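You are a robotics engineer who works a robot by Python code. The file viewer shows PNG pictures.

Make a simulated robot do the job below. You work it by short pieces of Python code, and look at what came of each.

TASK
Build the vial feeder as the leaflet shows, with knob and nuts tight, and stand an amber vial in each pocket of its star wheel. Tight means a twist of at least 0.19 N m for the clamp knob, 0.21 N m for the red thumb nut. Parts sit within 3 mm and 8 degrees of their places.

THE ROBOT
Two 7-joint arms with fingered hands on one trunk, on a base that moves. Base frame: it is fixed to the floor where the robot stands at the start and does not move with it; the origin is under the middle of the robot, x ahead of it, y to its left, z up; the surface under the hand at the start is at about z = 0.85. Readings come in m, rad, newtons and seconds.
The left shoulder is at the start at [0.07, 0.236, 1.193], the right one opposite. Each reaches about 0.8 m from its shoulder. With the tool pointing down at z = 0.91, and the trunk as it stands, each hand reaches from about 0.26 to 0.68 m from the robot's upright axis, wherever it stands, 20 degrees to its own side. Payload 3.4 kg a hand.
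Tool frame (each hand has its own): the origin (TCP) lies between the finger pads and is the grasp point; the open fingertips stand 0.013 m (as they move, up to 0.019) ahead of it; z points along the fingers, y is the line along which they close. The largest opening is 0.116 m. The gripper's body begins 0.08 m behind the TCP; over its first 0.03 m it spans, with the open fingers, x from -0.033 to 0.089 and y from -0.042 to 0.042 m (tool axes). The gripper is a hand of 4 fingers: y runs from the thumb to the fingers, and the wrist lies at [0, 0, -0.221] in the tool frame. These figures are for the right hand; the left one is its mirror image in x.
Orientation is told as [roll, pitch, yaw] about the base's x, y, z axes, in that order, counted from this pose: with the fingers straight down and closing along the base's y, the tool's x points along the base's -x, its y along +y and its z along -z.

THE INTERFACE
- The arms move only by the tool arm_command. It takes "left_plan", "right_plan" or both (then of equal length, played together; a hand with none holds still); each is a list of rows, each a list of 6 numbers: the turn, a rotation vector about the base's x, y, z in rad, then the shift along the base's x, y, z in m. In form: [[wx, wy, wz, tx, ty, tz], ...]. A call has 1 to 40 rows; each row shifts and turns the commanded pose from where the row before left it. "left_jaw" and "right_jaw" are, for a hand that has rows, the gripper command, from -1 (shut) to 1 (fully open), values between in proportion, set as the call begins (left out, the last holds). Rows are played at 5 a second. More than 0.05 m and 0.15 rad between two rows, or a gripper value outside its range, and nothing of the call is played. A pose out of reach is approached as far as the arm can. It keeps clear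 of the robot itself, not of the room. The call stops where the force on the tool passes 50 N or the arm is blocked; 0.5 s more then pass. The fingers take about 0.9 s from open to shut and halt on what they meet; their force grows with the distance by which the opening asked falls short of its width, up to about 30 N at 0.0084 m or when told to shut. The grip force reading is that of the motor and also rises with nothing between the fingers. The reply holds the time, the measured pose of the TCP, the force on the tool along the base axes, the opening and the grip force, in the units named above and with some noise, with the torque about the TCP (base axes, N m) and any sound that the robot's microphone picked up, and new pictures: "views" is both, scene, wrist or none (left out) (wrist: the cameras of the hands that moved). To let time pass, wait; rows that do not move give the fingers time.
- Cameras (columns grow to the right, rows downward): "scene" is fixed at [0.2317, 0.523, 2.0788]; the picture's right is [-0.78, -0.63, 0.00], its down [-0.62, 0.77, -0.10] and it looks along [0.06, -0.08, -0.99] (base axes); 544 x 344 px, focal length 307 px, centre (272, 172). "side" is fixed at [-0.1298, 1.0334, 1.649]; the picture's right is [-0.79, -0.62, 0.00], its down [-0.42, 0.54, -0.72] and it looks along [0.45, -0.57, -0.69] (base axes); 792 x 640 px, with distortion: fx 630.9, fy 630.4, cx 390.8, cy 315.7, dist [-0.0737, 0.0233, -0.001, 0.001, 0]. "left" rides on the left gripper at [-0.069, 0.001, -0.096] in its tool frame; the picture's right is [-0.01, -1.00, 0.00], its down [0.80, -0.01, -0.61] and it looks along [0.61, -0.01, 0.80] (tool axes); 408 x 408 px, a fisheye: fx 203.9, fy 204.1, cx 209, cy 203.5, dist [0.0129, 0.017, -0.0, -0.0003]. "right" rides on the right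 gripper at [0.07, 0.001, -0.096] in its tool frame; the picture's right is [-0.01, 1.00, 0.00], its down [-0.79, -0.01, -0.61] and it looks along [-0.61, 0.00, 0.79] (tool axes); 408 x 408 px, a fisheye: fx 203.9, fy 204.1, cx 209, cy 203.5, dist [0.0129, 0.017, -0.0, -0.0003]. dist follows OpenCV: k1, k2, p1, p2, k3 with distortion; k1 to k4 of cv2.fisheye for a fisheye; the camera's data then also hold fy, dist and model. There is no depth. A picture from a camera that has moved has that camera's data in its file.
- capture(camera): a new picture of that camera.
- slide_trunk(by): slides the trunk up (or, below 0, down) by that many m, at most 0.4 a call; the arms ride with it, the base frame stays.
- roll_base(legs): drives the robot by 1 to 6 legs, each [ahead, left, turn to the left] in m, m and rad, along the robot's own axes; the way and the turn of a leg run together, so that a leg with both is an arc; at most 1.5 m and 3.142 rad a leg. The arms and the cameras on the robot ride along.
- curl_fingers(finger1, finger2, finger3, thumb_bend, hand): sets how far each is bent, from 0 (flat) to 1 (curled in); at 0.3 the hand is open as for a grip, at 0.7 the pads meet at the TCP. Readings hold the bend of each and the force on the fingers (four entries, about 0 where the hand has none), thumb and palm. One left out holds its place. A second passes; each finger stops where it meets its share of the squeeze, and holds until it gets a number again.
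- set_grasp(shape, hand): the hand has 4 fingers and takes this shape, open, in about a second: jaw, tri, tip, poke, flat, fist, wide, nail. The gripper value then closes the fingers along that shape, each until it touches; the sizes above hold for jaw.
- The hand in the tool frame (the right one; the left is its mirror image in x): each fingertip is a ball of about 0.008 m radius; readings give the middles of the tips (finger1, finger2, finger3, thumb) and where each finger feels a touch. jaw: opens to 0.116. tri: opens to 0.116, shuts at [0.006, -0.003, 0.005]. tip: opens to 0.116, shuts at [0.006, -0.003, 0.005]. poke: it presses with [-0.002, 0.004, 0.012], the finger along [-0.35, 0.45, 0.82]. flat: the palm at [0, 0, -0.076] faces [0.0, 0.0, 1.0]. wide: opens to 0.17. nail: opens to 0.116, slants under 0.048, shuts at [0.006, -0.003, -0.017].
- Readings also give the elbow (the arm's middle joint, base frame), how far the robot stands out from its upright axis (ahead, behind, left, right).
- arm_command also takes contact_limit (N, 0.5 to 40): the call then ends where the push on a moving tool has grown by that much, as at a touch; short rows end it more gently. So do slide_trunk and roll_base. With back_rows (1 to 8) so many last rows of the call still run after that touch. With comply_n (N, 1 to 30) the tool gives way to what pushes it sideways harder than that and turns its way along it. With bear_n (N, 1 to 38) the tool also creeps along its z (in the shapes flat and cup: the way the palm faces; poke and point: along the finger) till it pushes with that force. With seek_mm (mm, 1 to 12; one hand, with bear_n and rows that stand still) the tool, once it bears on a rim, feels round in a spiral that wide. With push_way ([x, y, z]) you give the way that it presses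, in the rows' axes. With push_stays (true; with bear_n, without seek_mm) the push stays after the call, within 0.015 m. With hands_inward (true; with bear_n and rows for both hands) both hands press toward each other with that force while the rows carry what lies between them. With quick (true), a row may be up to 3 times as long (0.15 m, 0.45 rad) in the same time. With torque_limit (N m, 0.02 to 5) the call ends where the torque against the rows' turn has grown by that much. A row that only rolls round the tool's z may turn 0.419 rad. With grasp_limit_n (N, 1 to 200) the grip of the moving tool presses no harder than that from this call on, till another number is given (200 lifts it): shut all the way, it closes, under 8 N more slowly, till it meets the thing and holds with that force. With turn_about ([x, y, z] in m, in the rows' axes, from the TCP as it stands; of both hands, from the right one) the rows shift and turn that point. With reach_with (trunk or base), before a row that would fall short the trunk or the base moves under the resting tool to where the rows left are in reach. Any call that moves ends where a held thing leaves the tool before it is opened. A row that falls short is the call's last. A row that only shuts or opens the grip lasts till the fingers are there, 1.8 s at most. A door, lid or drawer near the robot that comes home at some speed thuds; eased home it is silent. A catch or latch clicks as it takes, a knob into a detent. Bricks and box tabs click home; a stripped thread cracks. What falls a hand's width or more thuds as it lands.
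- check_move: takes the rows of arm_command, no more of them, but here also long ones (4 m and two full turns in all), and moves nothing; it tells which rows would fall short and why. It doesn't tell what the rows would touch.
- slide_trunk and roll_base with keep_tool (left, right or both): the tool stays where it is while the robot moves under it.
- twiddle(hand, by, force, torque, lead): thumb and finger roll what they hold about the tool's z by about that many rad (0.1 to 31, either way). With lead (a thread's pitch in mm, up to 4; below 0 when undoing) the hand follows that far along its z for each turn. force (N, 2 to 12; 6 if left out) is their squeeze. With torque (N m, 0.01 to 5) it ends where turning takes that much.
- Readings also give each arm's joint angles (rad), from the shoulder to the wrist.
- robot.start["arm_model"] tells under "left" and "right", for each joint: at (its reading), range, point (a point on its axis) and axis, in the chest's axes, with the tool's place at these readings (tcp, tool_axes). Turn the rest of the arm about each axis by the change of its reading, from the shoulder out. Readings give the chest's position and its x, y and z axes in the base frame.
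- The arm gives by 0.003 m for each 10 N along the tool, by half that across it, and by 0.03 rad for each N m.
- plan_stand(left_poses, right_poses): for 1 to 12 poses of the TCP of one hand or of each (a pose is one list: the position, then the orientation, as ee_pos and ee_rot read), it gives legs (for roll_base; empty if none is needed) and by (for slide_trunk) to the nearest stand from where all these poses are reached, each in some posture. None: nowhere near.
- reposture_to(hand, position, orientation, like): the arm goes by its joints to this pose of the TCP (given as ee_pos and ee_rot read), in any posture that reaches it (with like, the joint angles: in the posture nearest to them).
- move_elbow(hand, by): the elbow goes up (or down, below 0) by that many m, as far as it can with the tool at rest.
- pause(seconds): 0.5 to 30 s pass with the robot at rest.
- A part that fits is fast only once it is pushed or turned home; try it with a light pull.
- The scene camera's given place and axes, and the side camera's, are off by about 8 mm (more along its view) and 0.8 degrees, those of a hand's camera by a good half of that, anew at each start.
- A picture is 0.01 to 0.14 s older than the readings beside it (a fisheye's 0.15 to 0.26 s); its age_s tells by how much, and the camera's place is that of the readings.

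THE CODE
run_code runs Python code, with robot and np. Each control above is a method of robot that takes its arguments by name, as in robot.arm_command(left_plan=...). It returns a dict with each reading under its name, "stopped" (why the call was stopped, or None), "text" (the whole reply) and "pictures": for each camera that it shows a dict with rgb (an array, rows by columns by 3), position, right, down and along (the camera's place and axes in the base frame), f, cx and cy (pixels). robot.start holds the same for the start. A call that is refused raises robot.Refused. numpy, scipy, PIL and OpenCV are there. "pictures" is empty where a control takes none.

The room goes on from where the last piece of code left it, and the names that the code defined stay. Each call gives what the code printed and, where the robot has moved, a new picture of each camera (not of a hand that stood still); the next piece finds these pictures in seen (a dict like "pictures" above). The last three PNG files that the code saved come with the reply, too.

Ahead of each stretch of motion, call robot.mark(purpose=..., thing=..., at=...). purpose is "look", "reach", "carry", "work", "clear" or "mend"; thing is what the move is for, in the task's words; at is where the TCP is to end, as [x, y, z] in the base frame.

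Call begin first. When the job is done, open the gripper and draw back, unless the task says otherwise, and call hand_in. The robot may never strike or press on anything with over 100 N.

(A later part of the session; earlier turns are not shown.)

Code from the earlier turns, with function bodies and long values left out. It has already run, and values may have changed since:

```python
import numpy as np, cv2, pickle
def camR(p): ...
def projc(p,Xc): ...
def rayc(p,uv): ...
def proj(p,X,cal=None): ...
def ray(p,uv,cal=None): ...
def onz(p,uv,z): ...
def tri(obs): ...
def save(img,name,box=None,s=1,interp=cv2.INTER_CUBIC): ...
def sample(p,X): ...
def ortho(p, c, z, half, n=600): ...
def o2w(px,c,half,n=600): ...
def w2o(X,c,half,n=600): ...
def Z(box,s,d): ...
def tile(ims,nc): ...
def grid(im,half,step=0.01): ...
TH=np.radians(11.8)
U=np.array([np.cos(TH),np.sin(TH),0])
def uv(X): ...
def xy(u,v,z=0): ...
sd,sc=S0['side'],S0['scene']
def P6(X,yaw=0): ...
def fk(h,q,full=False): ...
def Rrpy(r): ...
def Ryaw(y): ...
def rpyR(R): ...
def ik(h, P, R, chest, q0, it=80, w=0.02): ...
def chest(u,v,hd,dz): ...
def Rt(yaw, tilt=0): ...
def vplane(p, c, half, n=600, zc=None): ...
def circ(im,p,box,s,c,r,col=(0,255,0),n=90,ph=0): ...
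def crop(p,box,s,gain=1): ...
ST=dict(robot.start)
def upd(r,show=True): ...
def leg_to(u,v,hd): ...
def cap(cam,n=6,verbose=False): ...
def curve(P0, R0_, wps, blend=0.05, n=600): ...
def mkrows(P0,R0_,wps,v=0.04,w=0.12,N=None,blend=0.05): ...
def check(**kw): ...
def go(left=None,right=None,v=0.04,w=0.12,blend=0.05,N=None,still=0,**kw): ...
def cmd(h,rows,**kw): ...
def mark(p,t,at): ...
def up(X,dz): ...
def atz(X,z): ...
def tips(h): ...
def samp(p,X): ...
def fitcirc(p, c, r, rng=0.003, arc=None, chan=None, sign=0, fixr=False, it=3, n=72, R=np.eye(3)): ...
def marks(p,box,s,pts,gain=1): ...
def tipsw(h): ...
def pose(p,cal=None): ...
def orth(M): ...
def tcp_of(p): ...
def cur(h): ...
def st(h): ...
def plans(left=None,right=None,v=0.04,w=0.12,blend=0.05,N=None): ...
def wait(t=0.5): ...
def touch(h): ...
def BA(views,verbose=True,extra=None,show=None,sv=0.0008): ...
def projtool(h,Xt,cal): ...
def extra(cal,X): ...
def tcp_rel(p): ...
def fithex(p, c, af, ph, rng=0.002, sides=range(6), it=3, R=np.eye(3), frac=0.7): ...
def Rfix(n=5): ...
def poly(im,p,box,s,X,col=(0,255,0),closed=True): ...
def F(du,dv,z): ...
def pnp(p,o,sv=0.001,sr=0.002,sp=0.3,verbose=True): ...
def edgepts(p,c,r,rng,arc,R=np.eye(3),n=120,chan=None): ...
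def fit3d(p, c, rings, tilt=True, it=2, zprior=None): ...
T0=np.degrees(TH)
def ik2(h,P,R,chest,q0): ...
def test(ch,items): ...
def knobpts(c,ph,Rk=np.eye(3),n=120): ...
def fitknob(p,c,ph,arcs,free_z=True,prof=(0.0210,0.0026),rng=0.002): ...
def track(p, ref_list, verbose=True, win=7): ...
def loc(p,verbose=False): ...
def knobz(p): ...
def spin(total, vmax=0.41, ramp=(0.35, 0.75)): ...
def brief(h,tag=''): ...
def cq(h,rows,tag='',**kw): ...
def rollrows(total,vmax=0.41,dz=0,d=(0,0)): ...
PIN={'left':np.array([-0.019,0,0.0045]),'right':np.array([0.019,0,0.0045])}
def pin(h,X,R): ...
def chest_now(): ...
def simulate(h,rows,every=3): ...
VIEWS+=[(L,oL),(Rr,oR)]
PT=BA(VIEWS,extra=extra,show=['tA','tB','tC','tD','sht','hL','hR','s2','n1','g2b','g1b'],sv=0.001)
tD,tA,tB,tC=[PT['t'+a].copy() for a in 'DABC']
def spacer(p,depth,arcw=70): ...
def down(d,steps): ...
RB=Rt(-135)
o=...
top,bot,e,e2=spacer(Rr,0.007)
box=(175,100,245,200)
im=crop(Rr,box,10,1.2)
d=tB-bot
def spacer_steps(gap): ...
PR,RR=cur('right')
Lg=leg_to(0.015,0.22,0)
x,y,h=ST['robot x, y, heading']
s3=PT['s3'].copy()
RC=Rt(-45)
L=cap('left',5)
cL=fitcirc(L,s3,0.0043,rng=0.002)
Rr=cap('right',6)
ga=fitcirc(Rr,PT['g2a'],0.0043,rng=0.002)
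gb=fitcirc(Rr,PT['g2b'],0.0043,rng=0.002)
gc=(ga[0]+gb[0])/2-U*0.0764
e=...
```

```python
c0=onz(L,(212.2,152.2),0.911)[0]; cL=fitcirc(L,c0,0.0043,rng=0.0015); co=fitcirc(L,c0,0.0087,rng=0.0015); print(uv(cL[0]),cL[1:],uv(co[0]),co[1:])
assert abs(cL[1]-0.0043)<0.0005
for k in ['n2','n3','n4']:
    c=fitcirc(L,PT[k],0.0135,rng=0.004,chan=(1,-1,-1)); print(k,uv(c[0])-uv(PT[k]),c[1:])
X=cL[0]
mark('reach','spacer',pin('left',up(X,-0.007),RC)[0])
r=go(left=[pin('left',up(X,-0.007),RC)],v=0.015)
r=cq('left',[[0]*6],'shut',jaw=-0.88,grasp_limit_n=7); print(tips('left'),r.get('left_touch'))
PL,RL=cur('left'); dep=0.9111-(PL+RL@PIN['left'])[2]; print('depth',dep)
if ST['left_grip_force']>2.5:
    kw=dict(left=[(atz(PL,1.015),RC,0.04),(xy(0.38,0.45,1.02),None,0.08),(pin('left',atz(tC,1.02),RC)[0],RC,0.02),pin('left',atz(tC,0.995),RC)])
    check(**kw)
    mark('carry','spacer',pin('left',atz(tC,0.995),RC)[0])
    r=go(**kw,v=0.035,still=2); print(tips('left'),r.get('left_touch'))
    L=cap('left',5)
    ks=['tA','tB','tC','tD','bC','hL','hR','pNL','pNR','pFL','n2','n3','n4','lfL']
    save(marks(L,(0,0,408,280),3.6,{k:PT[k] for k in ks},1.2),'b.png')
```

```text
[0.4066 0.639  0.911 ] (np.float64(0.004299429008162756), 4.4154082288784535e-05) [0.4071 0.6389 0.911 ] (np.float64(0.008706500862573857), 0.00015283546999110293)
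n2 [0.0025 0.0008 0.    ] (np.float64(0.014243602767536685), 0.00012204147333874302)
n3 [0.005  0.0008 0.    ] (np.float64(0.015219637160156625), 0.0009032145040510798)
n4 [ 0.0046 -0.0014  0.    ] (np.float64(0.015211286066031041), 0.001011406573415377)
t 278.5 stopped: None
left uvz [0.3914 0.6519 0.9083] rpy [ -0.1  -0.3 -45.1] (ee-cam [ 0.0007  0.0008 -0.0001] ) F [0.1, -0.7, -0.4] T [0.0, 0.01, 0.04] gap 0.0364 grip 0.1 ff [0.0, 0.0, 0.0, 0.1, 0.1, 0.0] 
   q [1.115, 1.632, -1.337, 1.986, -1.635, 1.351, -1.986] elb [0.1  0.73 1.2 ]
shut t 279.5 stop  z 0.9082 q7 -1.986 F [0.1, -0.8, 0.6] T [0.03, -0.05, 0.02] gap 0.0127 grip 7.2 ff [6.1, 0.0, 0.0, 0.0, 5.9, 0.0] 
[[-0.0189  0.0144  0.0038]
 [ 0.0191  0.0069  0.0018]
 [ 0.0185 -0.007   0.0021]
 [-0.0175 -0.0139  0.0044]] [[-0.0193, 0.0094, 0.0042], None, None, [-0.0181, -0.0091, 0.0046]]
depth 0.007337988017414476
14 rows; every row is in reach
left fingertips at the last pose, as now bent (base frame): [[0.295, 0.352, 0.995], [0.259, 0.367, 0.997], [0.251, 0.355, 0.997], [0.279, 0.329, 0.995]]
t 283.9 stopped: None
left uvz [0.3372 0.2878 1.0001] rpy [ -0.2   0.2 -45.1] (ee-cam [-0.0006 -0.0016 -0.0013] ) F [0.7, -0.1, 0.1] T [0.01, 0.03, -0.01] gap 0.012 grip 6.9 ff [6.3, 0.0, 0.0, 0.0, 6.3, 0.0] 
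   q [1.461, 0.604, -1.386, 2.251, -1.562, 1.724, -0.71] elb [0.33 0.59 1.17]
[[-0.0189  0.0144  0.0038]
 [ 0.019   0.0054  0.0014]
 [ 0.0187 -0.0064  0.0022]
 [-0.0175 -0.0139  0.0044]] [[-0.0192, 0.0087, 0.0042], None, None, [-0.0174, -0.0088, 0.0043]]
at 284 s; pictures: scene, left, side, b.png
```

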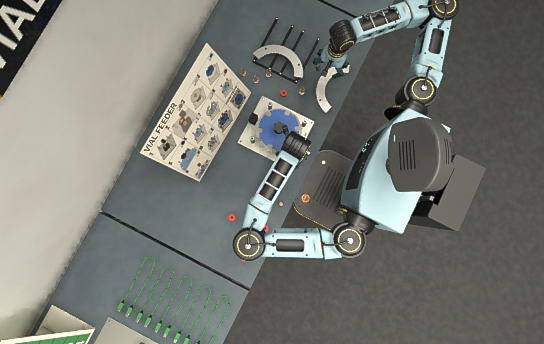

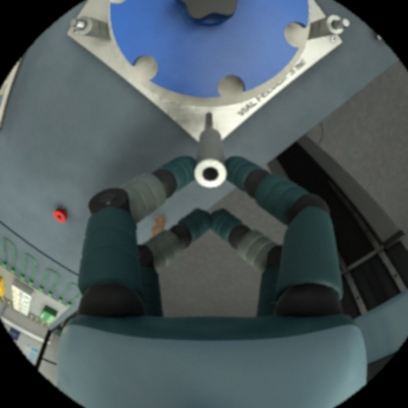

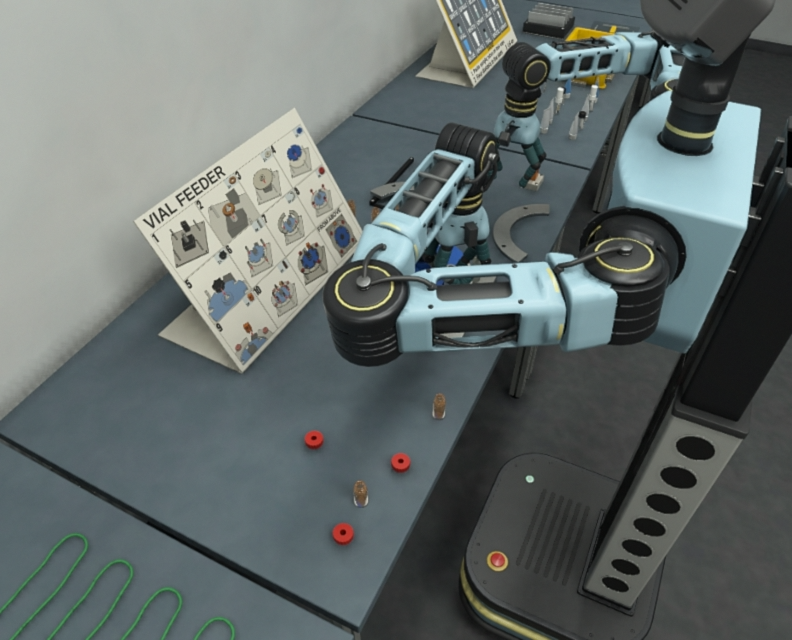

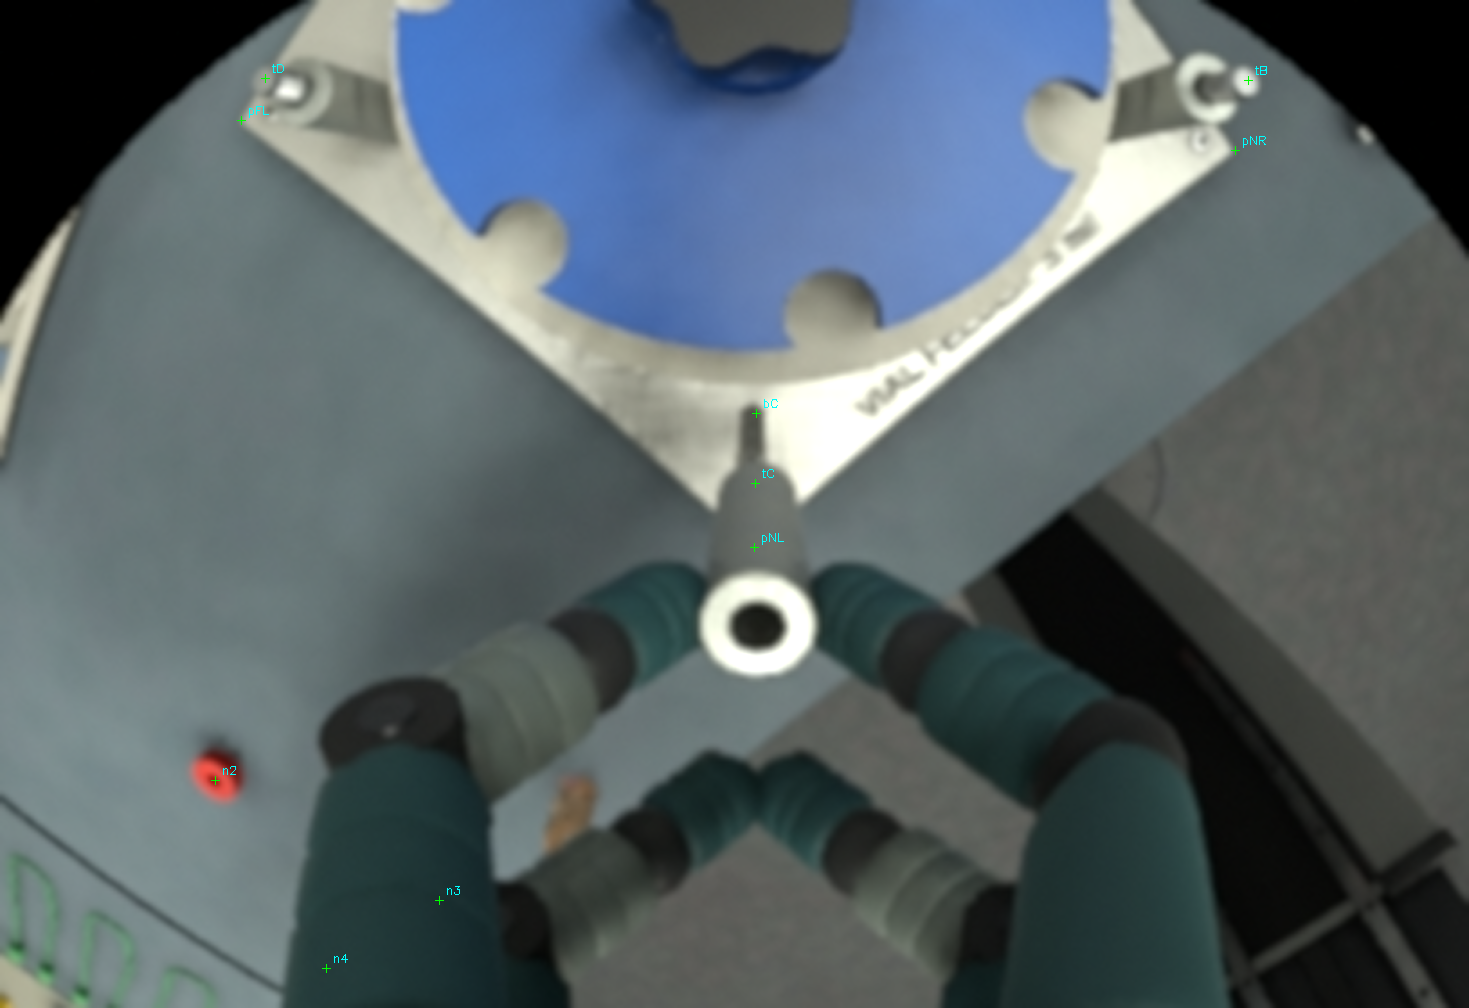

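```python
o=Z((0,0),3.6,dict(pFL=(239,123),pNR=(1234,151),n2=(215,779),tB=(1244,81),bC=(753,415)))
pnp(L,o); VIEWS.append((L,o)); L9=L
top,bot,e,e2=spacer(L,0.007); print('top',uv(top),'bot',uv(bot),e,e2,'d',uv(tC-bot))
box=(175,100,245,200); im=crop(L,box,10,1.2); circ(im,L,box,10,top,0.0087); circ(im,L,box,10,bot,0.0087,(255,0,0)); circ(im,L,box,10,tC,0.004,(0,255,255)); circ(im,L,box,10,atz(tC,0.8585),0.004,(0,255,255)); save(im,'a.png')
d=tC-bot
if np.linalg.norm(d[:2])<0.003 and e2<0.0003:
    mark('carry','spacer',pin('left',atz(tC,0.911),RC)[0])
    r=cmd('left',down(d,spacer_steps(-d[2])),contact_limit=3); print(tips('left'),r.get('left_touch'))
```

```text
dcal [ 0.0012 -0.0004 -0.0004 -0.0006 -0.0008 -0.0005] res {'pFL': (-0.2, 0.2), 'pNR': (0.2, 0.2), 'n2': (0.1, -0.3), 'tB': (-0.1, -0.1), 'bC': (-0.1, 0.0)}
top [0.3499 0.2735 1.0026] bot [0.3497 0.2738 0.9431] 2.515009283723252e-05 0.00012899192469679587 d [ 0.0013  0.0007 -0.0092]
t 288.8 stopped: stopped in row 22 (left hand): the force on the tool changed by as much as was asked; the commanded pose now lies on the row's line, as far along as the tool got
left uvz [0.3377 0.2889 0.9165] rpy [ -0.2   0.2 -45.1] (ee-cam [ 0.0012  0.0008 -0.0007] ) F [0.7, -3.4, -0.1] T [0.0, -0.01, -0.03] gap 0.0115 grip 7.1 ff [5.9, 0.0, 0.0, 0.0, 8.1, 0.0] 
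   q [1.319, 0.628, -1.548, 2.232, -1.806, 1.595, -0.752] elb [0.32 0.59 1.14]
[[-0.0189  0.0144  0.0038]
 [ 0.019   0.0054  0.0014]
 [ 0.0187 -0.0064  0.0022]
 [-0.019  -0.0147  0.006 ]] [[-0.0189, 0.0082, 0.0041], None, None, [-0.0179, -0.0105, 0.0048]]
at 289 s; pictures: scene, left, side, a.png
```

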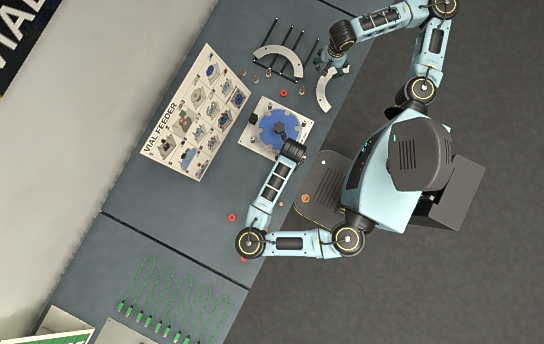

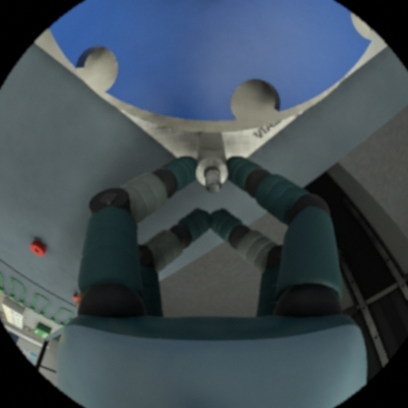

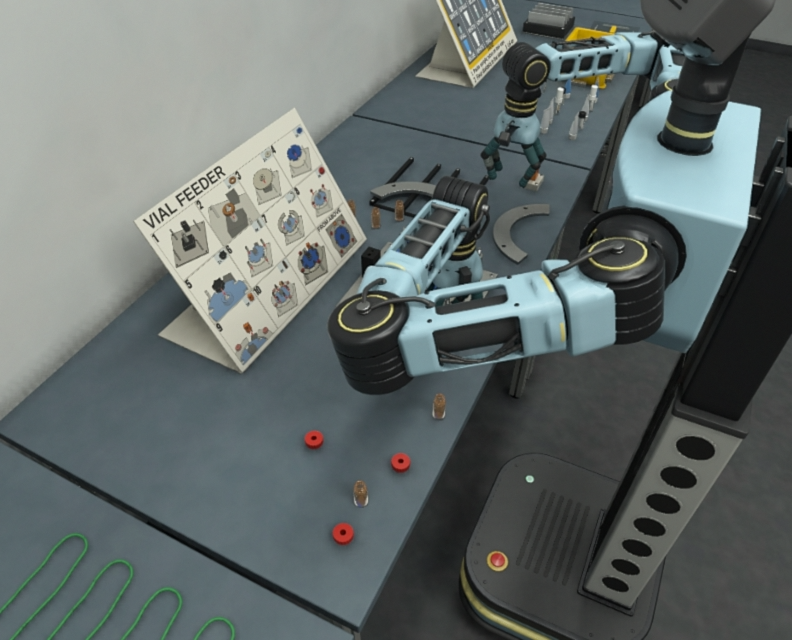

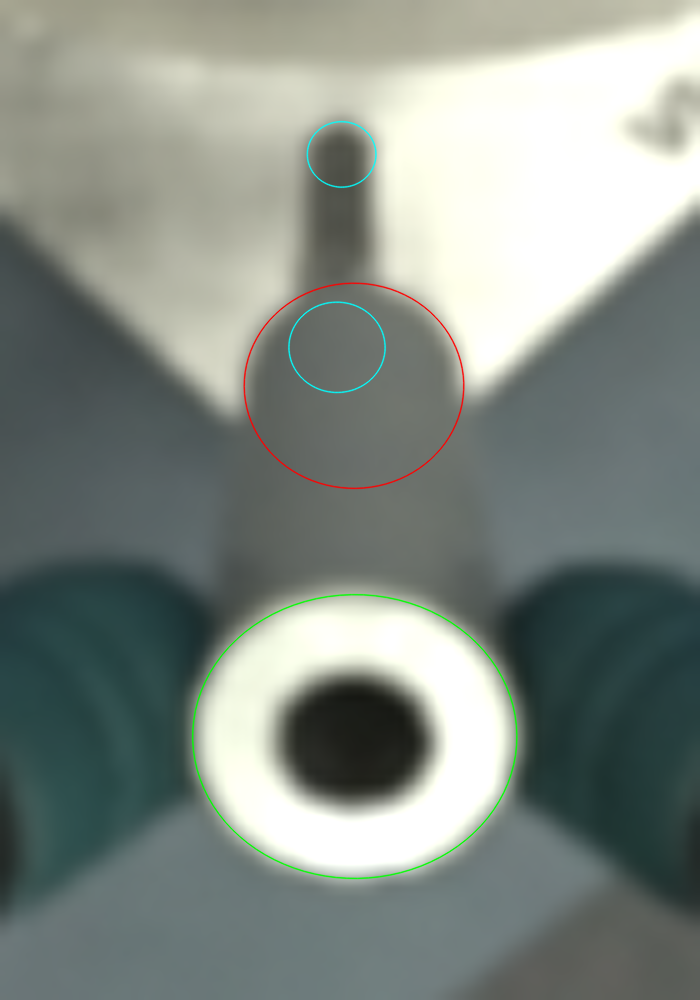

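```python
mark('clear','spacer',cur('left')[0])
r=cq('left',[[0]*6],'open',jaw=-0.38)
PL,RL=cur('left'); G2=(ga[0]+gb[0])/2+U*(0.0996-0.0764); chord=np.degrees(np.arctan2(*(ga[0]-gb[0])[1::-1]))-T0; print(uv(G2),chord)
RG=Rt(chord); n2=PT['n2'].copy()
mark('reach','guide',atz(G2,0.873))
r=go(left=[(atz(PL,0.98),RL,0.03),(atz(n2,0.98),Rt(0),0.05),(atz(n2,0.91),Rt(0))],right=[(atz(G2,0.875),RG)],still=2)
Rr=cap('right',5); P,R=tcp_of(Rr)
ga=fitcirc(Rr,PT['g2a'],0.0045,rng=0.002); gb=fitcirc(Rr,PT['g2b'],0.0045,rng=0.002); print(R.T@(ga[0]-P),ga[1:],R.T@(gb[0]-P),gb[1:],np.linalg.norm(ga[0]-gb[0]))
save(marks(Rr,(60,20,360,320),4,{k:PT[k] for k in ['g2a','g2b']},1.0),'a.png')
```

```text
open t 290.1 stop  z 0.9166 q7 -0.75 F [1.1, 0.2, 0.2] T [0.0, 0.0, -0.04] gap 0.0356 grip 0.0 ff [0.0, 0.1, 0.1, 0.0, 0.0, 0.0] 
[ 0.3596 -0.08    0.859 ] -89.82535815853585
t 294.6 stopped: None
left uvz [0.4391 0.5797 0.9097] rpy [ 0.2 -0.1 -0.1] (ee-cam [-0.0008 -0.0009 -0.0002] ) F [-0.4, 0.2, -0.7] T [0.01, -0.01, 0.0] gap 0.0361 grip 0.0 ff [0.0, 0.0, 0.1, 0.0, 0.0, 0.0] 
   q [1.21, 1.367, -1.374, 1.943, -1.702, 1.45, -0.988] elb [0.17 0.72 1.17]
right uvz [ 0.3595 -0.0784  0.8764] rpy [  0.1  -0.2 -89.7] (ee-cam [-0.0003  0.0007 -0.0001] ) F [0.3, -0.5, -0.6] T [0.0, 0.01, 0.02] gap 0.048 grip 0.1 ff [0.0, 0.0, 0.0, 0.0, 0.0, 0.0] 
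   q [1.279, 1.442, -1.627, 2.274, 1.307, -1.335, 0.857] elb [ 0.14 -0.28  1.18]
[-0.0789 -0.0244  0.0177] (np.float64(0.004523871762972302), 0.00016747445186784298) [ 0.0755 -0.0241  0.0172] (np.float64(0.004876711500013828), 2.5700026824283274e-05) 0.15444293842987578
at 295 s; pictures: scene, right, left, side, a.png
```

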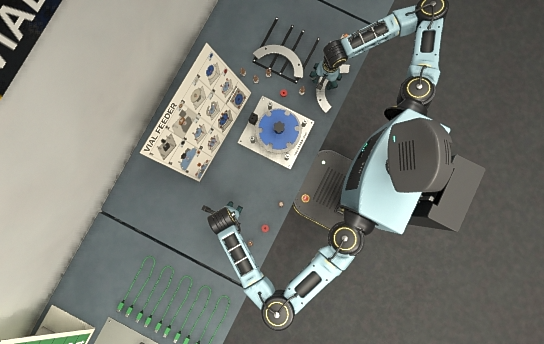

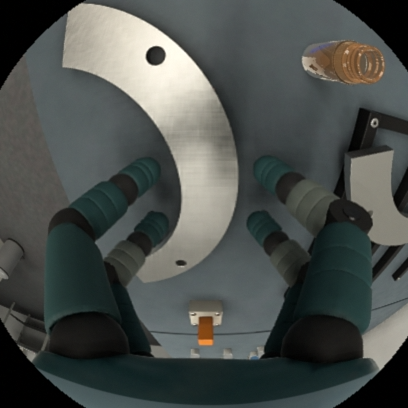

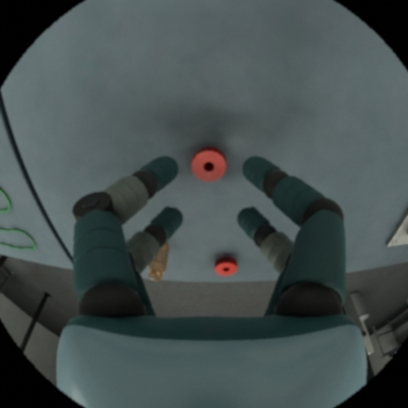

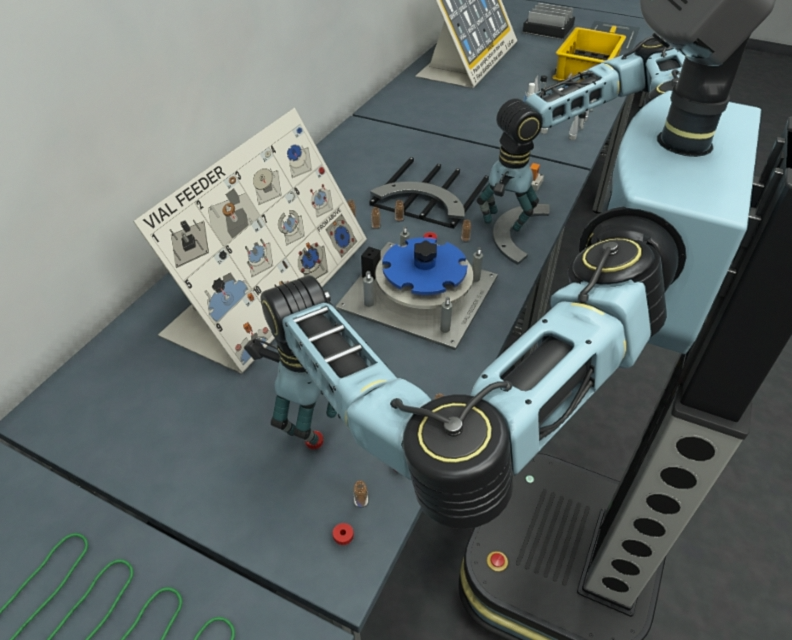

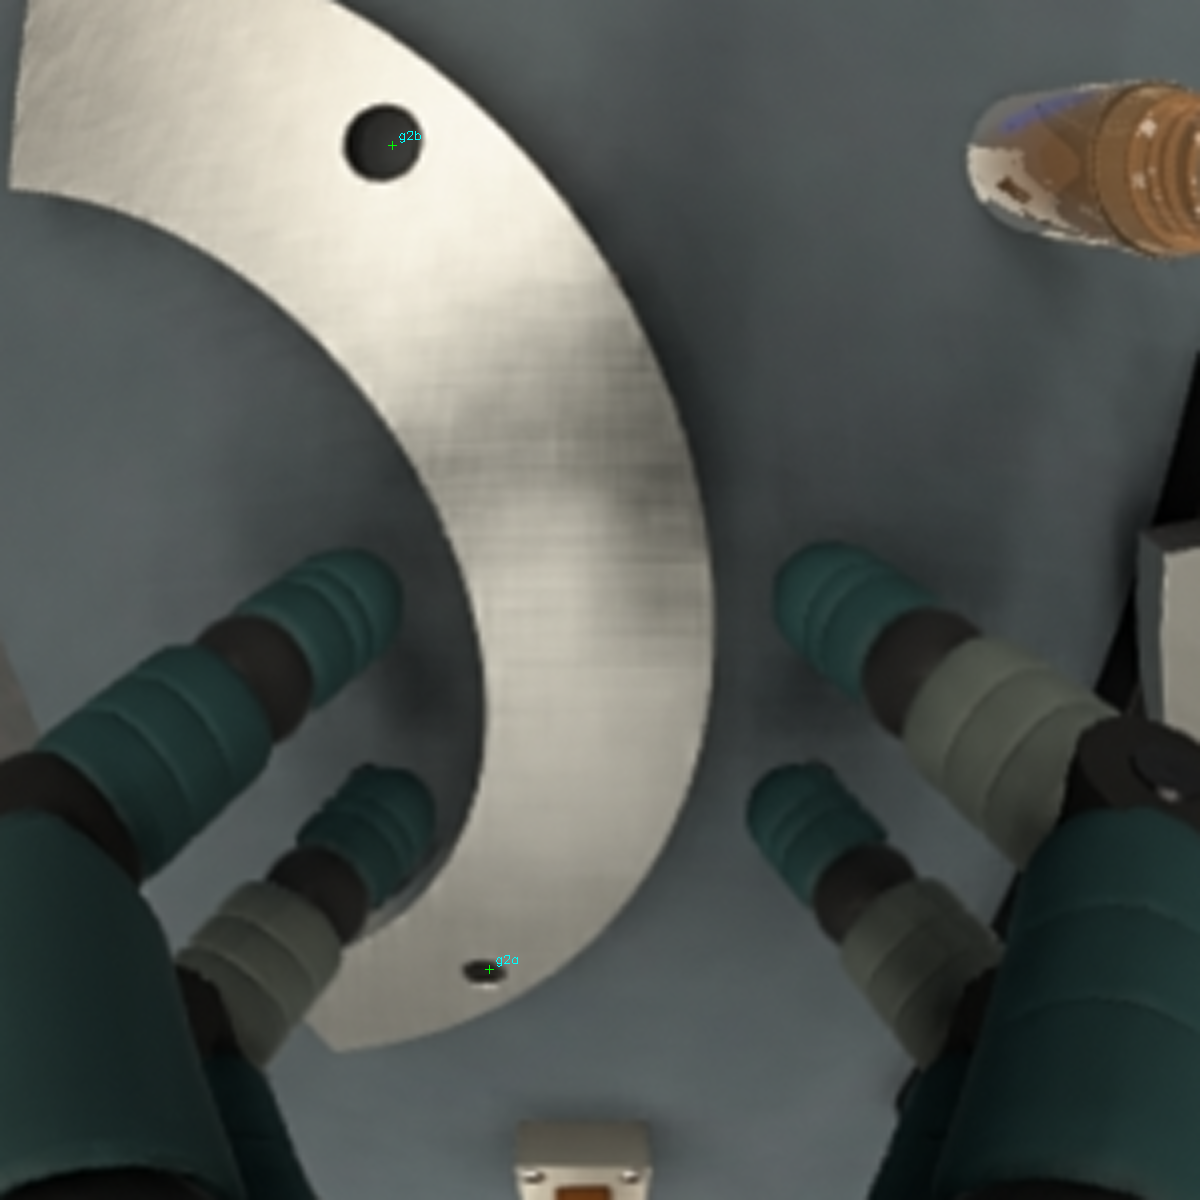

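```python
import inspect
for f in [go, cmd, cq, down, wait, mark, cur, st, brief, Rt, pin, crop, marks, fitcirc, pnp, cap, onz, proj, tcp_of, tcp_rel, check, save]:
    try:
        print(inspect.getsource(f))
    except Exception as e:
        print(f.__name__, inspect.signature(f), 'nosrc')
st('right'); st('left')
```

```text
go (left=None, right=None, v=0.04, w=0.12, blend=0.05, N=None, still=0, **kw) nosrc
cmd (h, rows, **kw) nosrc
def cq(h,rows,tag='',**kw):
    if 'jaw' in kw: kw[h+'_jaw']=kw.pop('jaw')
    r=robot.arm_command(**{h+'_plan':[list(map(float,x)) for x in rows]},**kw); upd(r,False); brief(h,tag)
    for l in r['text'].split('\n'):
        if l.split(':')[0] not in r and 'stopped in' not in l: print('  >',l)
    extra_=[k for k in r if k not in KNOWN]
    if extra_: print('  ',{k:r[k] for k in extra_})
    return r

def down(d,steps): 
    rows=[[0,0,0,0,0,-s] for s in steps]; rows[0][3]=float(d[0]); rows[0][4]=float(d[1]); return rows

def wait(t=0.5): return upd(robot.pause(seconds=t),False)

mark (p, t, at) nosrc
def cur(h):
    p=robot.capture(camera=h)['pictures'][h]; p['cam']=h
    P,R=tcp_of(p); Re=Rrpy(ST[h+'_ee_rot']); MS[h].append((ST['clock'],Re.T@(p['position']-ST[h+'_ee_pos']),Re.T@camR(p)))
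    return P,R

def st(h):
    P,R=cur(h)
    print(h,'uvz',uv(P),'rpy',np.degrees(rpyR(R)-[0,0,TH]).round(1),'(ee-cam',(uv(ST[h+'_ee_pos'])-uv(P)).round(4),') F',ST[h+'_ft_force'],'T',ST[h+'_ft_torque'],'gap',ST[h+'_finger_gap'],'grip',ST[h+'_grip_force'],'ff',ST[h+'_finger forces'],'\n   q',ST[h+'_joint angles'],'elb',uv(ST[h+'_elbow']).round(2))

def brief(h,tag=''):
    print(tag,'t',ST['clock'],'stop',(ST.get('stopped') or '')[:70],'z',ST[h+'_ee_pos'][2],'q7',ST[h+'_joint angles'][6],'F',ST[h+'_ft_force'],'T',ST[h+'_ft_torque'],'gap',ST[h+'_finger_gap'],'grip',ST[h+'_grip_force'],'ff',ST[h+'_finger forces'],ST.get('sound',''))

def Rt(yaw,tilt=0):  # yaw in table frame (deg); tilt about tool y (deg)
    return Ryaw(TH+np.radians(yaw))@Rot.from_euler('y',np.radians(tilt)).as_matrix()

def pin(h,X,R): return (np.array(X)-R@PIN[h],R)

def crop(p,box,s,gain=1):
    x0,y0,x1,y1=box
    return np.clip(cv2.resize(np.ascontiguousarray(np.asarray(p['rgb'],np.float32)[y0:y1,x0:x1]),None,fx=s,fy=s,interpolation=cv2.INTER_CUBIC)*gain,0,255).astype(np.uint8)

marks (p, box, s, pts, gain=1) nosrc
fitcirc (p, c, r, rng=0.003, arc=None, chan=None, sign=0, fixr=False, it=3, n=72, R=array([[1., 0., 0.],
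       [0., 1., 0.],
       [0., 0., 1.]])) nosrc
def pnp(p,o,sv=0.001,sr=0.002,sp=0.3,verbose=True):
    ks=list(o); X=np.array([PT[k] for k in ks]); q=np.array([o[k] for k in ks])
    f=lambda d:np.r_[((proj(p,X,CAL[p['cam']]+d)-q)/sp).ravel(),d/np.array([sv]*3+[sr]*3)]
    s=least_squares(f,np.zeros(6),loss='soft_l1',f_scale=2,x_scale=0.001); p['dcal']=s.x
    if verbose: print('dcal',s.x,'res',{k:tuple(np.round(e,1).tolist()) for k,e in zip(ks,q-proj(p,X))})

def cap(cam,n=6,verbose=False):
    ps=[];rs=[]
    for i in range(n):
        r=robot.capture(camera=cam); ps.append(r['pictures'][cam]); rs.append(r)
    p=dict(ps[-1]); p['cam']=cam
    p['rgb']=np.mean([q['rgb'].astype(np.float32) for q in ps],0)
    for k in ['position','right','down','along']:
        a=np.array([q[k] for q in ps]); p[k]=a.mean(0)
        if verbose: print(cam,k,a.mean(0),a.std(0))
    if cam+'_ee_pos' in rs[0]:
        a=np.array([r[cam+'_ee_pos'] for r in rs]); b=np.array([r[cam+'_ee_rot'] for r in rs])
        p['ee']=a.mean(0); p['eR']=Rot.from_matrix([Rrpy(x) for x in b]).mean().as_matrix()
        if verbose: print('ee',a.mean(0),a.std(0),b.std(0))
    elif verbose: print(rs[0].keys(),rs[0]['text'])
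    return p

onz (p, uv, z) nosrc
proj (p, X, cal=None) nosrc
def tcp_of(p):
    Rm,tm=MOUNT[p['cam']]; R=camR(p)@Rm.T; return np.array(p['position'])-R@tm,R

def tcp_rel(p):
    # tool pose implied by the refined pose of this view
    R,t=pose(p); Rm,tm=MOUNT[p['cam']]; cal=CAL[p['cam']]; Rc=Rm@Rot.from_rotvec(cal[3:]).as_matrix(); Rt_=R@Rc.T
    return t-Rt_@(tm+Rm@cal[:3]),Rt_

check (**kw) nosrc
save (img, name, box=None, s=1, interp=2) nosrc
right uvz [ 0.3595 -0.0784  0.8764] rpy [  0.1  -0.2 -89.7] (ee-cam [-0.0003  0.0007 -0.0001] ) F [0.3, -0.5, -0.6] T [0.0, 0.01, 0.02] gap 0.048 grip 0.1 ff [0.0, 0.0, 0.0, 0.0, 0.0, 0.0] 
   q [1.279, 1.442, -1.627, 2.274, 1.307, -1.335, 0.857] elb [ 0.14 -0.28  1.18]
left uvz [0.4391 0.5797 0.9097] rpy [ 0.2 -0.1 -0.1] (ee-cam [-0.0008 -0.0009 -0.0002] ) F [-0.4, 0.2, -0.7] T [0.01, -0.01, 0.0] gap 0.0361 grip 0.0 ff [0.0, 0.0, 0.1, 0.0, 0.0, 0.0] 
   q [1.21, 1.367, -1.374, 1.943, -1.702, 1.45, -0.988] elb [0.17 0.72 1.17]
at 295 s; pictures: none, as the robot has not moved
```

```python
pr=cap('right'); ps=cap('side'); pl=cap('left')
save(np.clip(ps['rgb'],0,255).astype(np.uint8),'side.png')
save(crop(pr,(0,0,408,408),2),'r.png')
save(crop(pl,(0,0,408,408),2),'l.png')
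import dis
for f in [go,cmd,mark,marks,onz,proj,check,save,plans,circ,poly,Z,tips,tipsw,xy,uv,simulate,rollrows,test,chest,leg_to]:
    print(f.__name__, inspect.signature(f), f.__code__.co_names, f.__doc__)
```

```text
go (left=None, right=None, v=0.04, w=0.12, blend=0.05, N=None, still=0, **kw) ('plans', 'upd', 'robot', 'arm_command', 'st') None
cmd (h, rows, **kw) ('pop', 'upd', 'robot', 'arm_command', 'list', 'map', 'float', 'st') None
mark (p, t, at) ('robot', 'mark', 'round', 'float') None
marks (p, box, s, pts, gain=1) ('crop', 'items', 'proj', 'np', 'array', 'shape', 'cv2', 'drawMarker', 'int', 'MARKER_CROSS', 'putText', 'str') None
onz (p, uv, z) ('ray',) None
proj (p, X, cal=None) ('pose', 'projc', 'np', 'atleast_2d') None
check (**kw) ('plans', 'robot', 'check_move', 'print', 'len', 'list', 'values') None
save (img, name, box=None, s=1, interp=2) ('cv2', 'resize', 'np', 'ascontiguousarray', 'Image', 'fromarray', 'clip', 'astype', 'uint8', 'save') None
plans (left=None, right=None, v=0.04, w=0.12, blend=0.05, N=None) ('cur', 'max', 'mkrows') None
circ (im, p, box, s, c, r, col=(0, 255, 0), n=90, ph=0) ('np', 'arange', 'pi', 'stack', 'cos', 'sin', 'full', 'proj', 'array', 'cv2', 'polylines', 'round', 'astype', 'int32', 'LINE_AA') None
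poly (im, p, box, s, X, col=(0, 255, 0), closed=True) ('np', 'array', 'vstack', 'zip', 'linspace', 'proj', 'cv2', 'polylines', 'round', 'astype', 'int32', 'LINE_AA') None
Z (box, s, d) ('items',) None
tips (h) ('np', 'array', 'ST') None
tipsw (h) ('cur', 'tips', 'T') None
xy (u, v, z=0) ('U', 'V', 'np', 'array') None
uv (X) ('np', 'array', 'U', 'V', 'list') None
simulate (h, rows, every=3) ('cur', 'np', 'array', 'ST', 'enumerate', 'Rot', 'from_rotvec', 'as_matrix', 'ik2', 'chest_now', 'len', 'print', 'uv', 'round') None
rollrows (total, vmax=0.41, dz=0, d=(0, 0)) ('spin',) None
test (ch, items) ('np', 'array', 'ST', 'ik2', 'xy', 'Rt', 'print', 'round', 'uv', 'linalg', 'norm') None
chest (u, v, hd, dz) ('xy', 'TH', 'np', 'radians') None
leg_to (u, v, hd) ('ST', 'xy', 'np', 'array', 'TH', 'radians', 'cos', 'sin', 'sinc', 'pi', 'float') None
at 295 s; pictures: side.png, r.png, l.png
```

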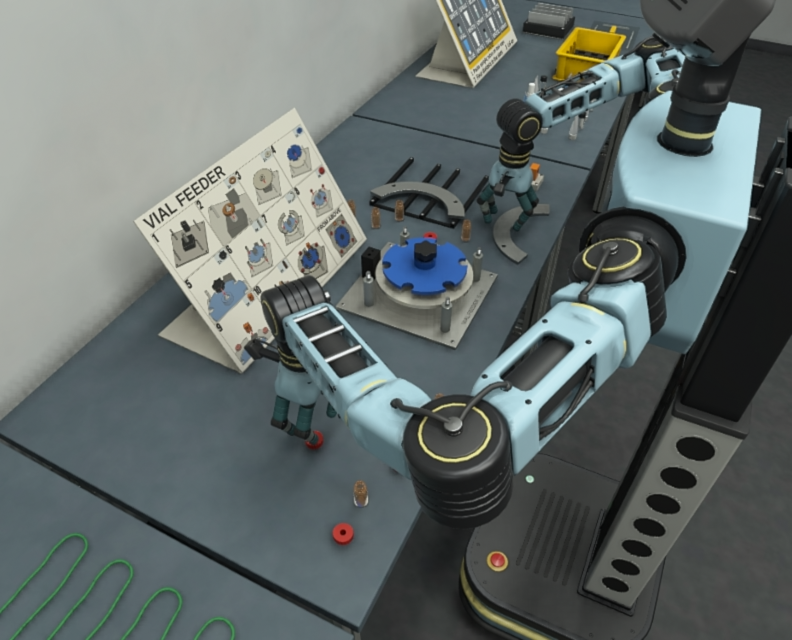

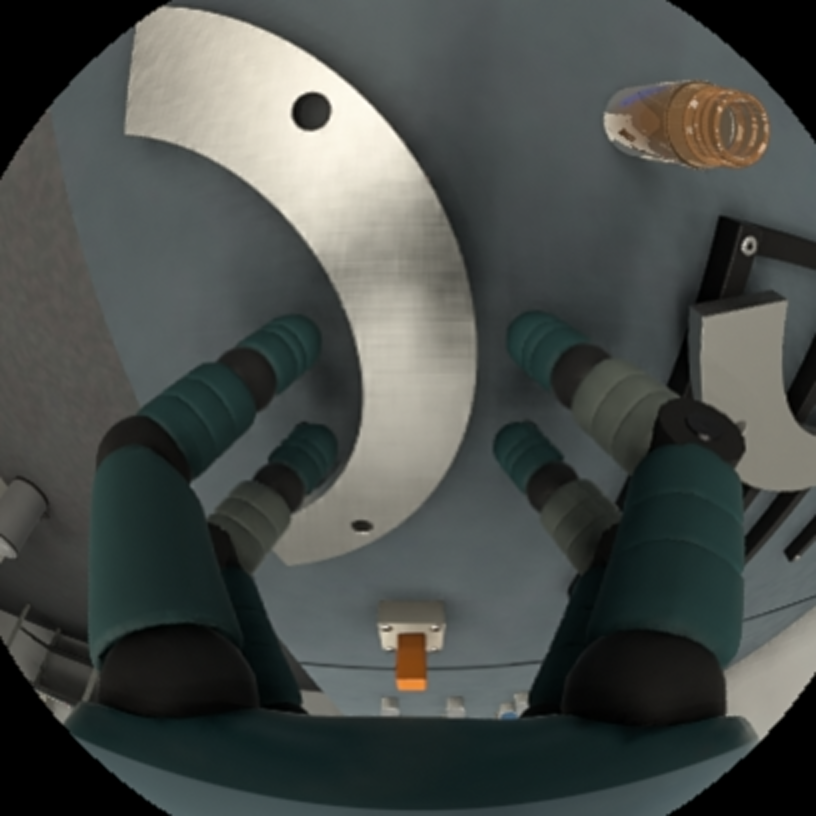

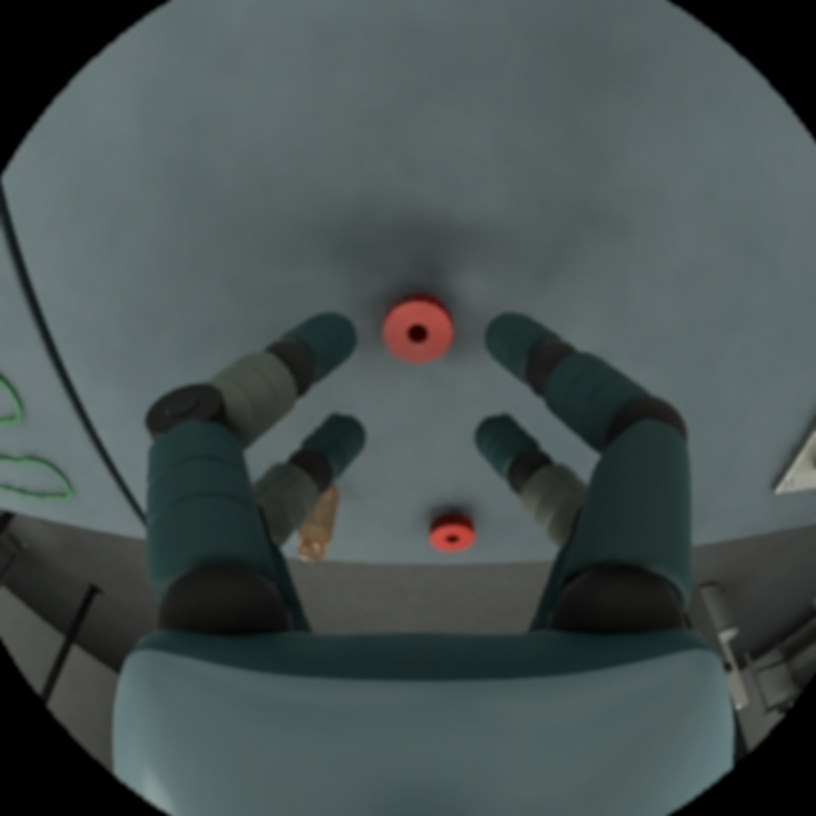

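```python
def O(p,q,z): return uv(onz(p,np.array(q,float),z)).round(4)
for nm,q in dict(h1=(311,111),h2=(362,526),e1o=(137,8),e1i=(125,133),e2o=(289,566),e2i=(274,544),in_=(362,390),out=(477,370)).items():
    print(nm,O(pr,np.array(q)/2-0.25,0.859))
save(crop(ps,(130,100,380,380),4),'a.png')
save(crop(ps,(330,140,570,350),4),'b.png')
print(sd.keys())
save(crop(sd,(130,100,380,380),4),'c.png')
```

```text
Traceback (most recent call last):
  File "code83", line 3, in <module>
    print(nm,O(pr,np.array(q)/2-0.25,0.859))
             ~^^^^^^^^^^^^^^^^^^^^^^^^^^^^^
  File "code83", line 1, in O
    def O(p,q,z): return uv(onz(p,np.array(q,float),z)).round(4)
                         ~~^^^^^^^^^^^^^^^^^^^^^^^^^^^^
  File "code6", line 5, in uv
    def uv(X): X=np.array(X); return np.array([X[:2]@U[:2],X[:2]@V[:2]]+list(X[2:]))
                                               ~~~~~^~~~~~
ValueError: matmul: Input operand 1 has a mismatch in its core dimension 0, with gufunc signature (n?,k),(k,m?)->(n?,m?) (size 2 is different from 3)
at 295 s; pictures: none, as the robot has not moved
```

```python
def O(p,q,z): return uv(np.ravel(onz(p,np.array(q,float),z))).round(4)
for nm,q in dict(h1=(311,111),h2=(362,526),e1o=(137,8),e1i=(125,133),e2o=(289,566),e2i=(274,544),in_=(362,390),out=(477,370)).items():
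    print(nm,O(pr,np.array(q)/2-0.25,0.859))
save(crop(ps,(130,100,380,380),4),'a.png')
save(crop(ps,(330,140,570,350),4),'b.png')
print(sd.keys())
save(crop(sd,(130,100,380,380),4),'c.png')
```

```text
h1 [ 0.3349 -0.0028  0.859 ]
h2 [ 0.3353 -0.1571  0.859 ]
e1o [0.2899 0.035  0.859 ]
e1i [0.2814 0.0017 0.859 ]
e2o [ 0.2921 -0.196   0.859 ]
e2i [ 0.2896 -0.1753  0.859 ]
in_ [ 0.3423 -0.0848  0.859 ]
out [ 0.3782 -0.0775  0.859 ]
dict_keys(['position', 'right', 'down', 'along', 'f', 'cx', 'cy', 'fy', 'dist', 'model', 'age_s', 'rgb', 'cam'])
at 295 s; pictures: a.png, b.png, c.png
```

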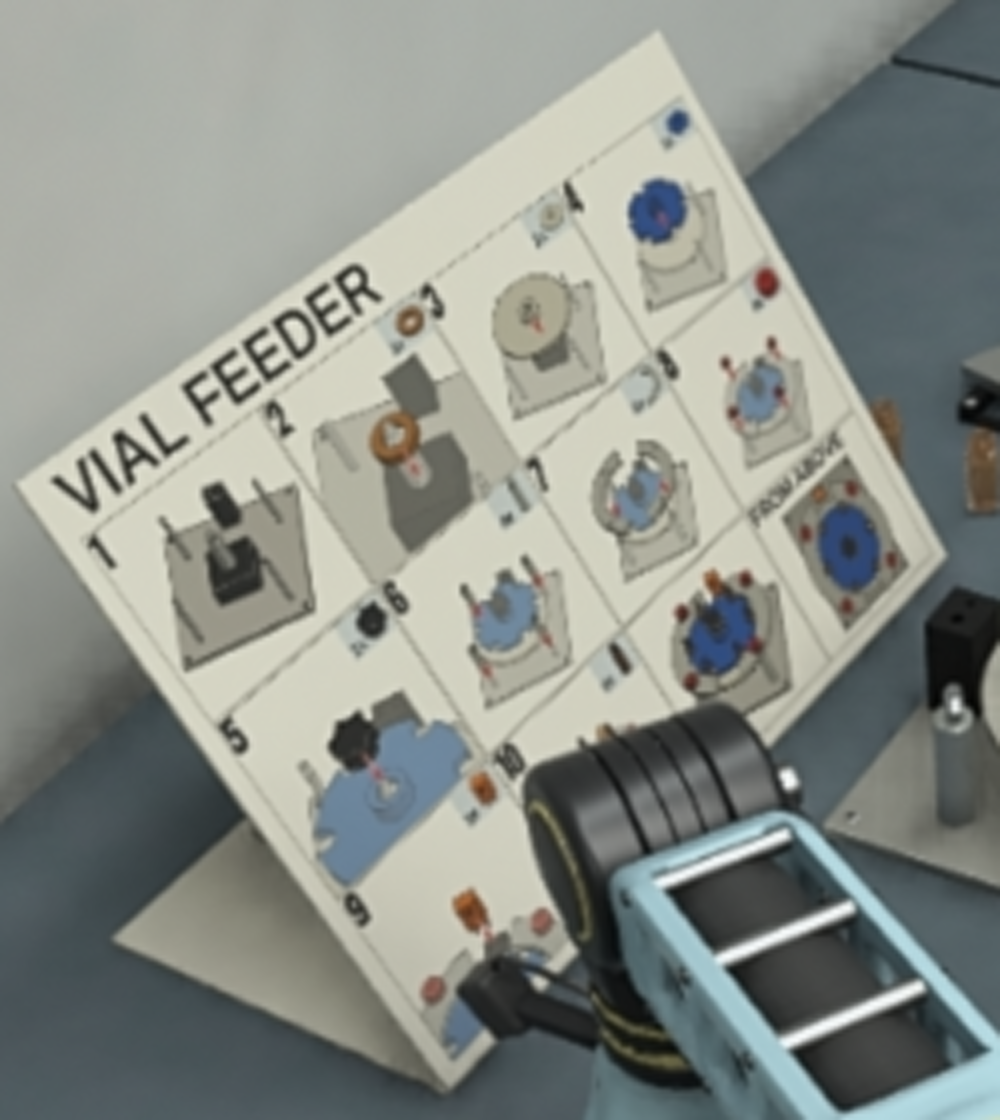

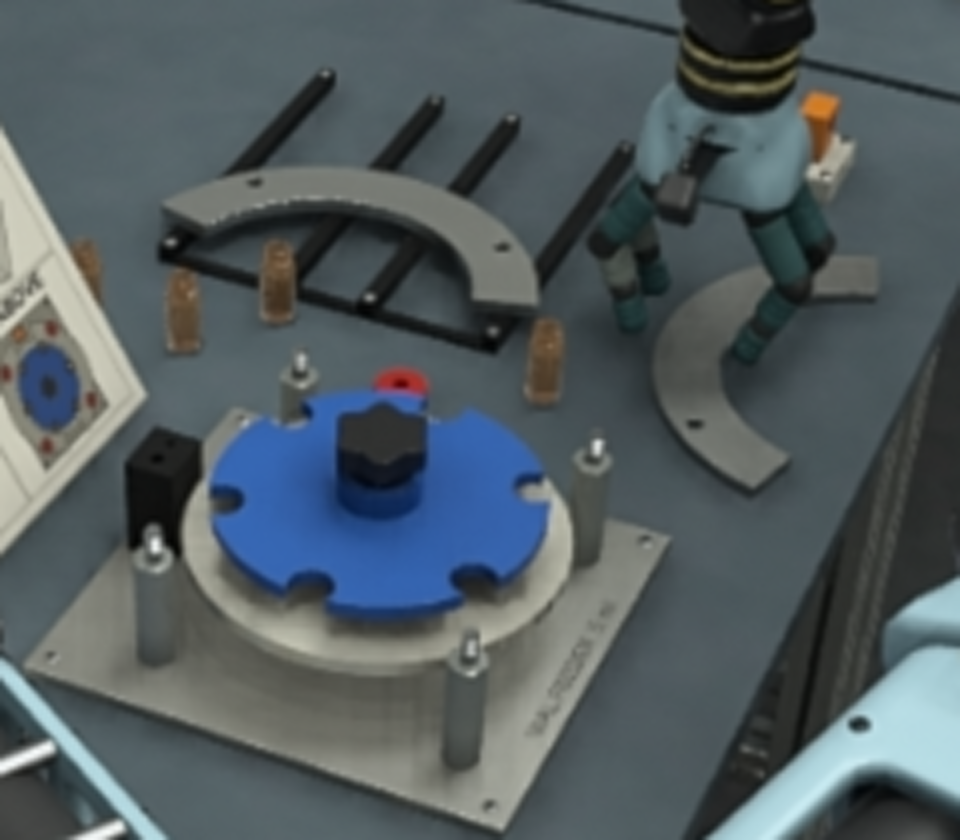

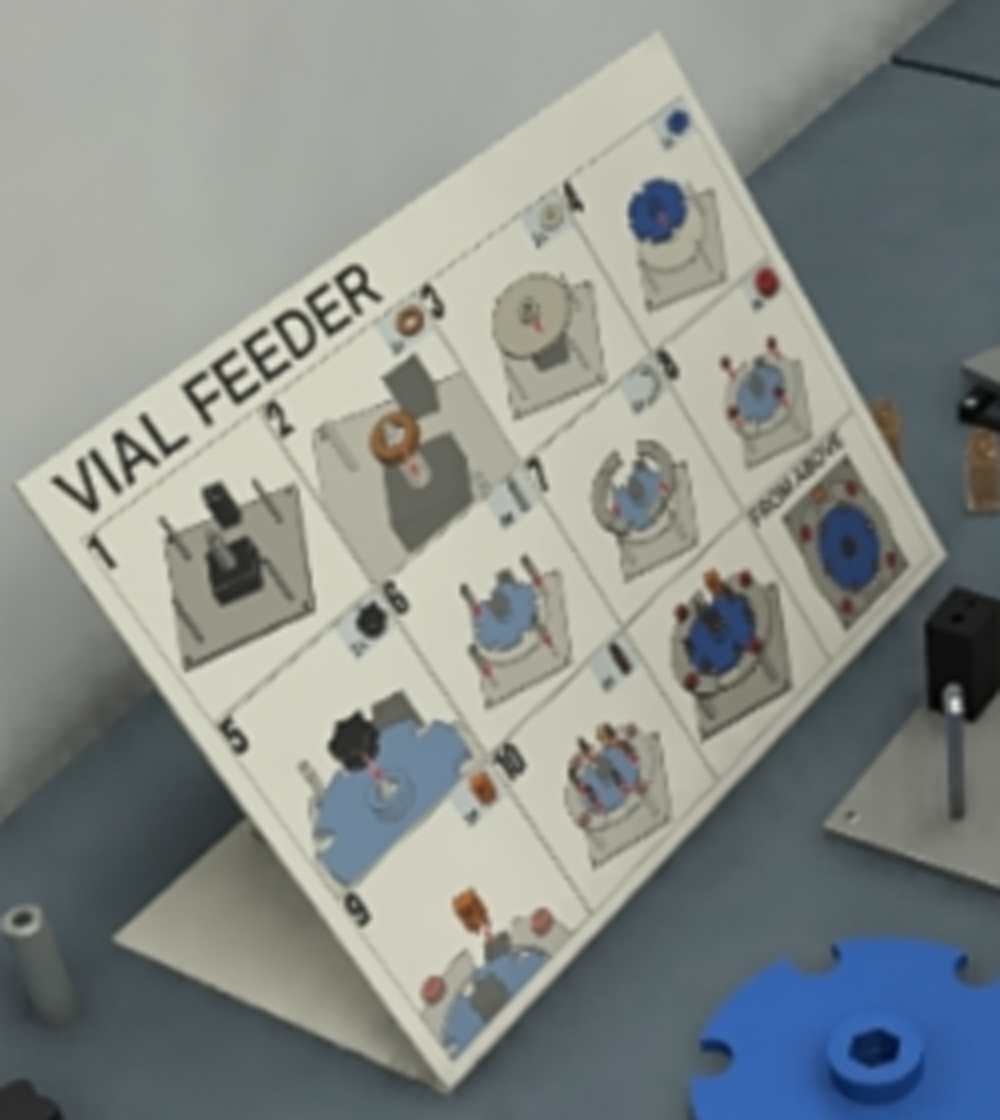

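```python
print(tips('right'))
P,R=cur('right')
d=xy(0.3586,-0.0799)-P*[1,1,0]
mark('reach','arc guide',xy(0.3586,-0.0799,0.865))
r=cq('right',down(d,[0.004,0.003,0.002,0.0015,0.001,0.001,0.001]),contact_limit=2.0)
st('right'); print(tips('right'))
```

```text
[[ 0.0186  0.0321  0.0042]
 [-0.0186  0.0313  0.0043]
 [-0.0194 -0.0319  0.0042]
 [ 0.0178 -0.0325  0.0037]]
 t 296.7 stop stopped in row 7 (right hand): the force on the tool changed by as muc z 0.8636 q7 0.857 F [0.1, 0.0, 0.4] T [0.02, 0.0, -0.02] gap 0.0481 grip 0.1 ff [0.3, 0.1, 0.3, 0.0, 0.7, 0.0] 
   {'stopped in row 7 (right hand)': "the force on the tool changed by as much as was asked; the commanded pose now lies on the row's line, as far along as the tool got"}
right uvz [ 0.3594 -0.0807  0.864 ] rpy [  0.   -0.3 -89.7] (ee-cam [-0.0013  0.0019 -0.0004] ) F [0.1, 0.0, 0.4] T [0.02, 0.0, -0.02] gap 0.0481 grip 0.1 ff [0.3, 0.1, 0.3, 0.0, 0.7, 0.0] 
   q [1.251, 1.433, -1.641, 2.258, 1.279, -1.304, 0.857] elb [ 0.14 -0.28  1.17]
[[ 0.0186  0.0321  0.0042]
 [-0.0186  0.0313  0.0043]
 [-0.0194 -0.0319  0.0042]
 [ 0.0178 -0.0325  0.0037]]
at 297 s; pictures: scene, right, side
```

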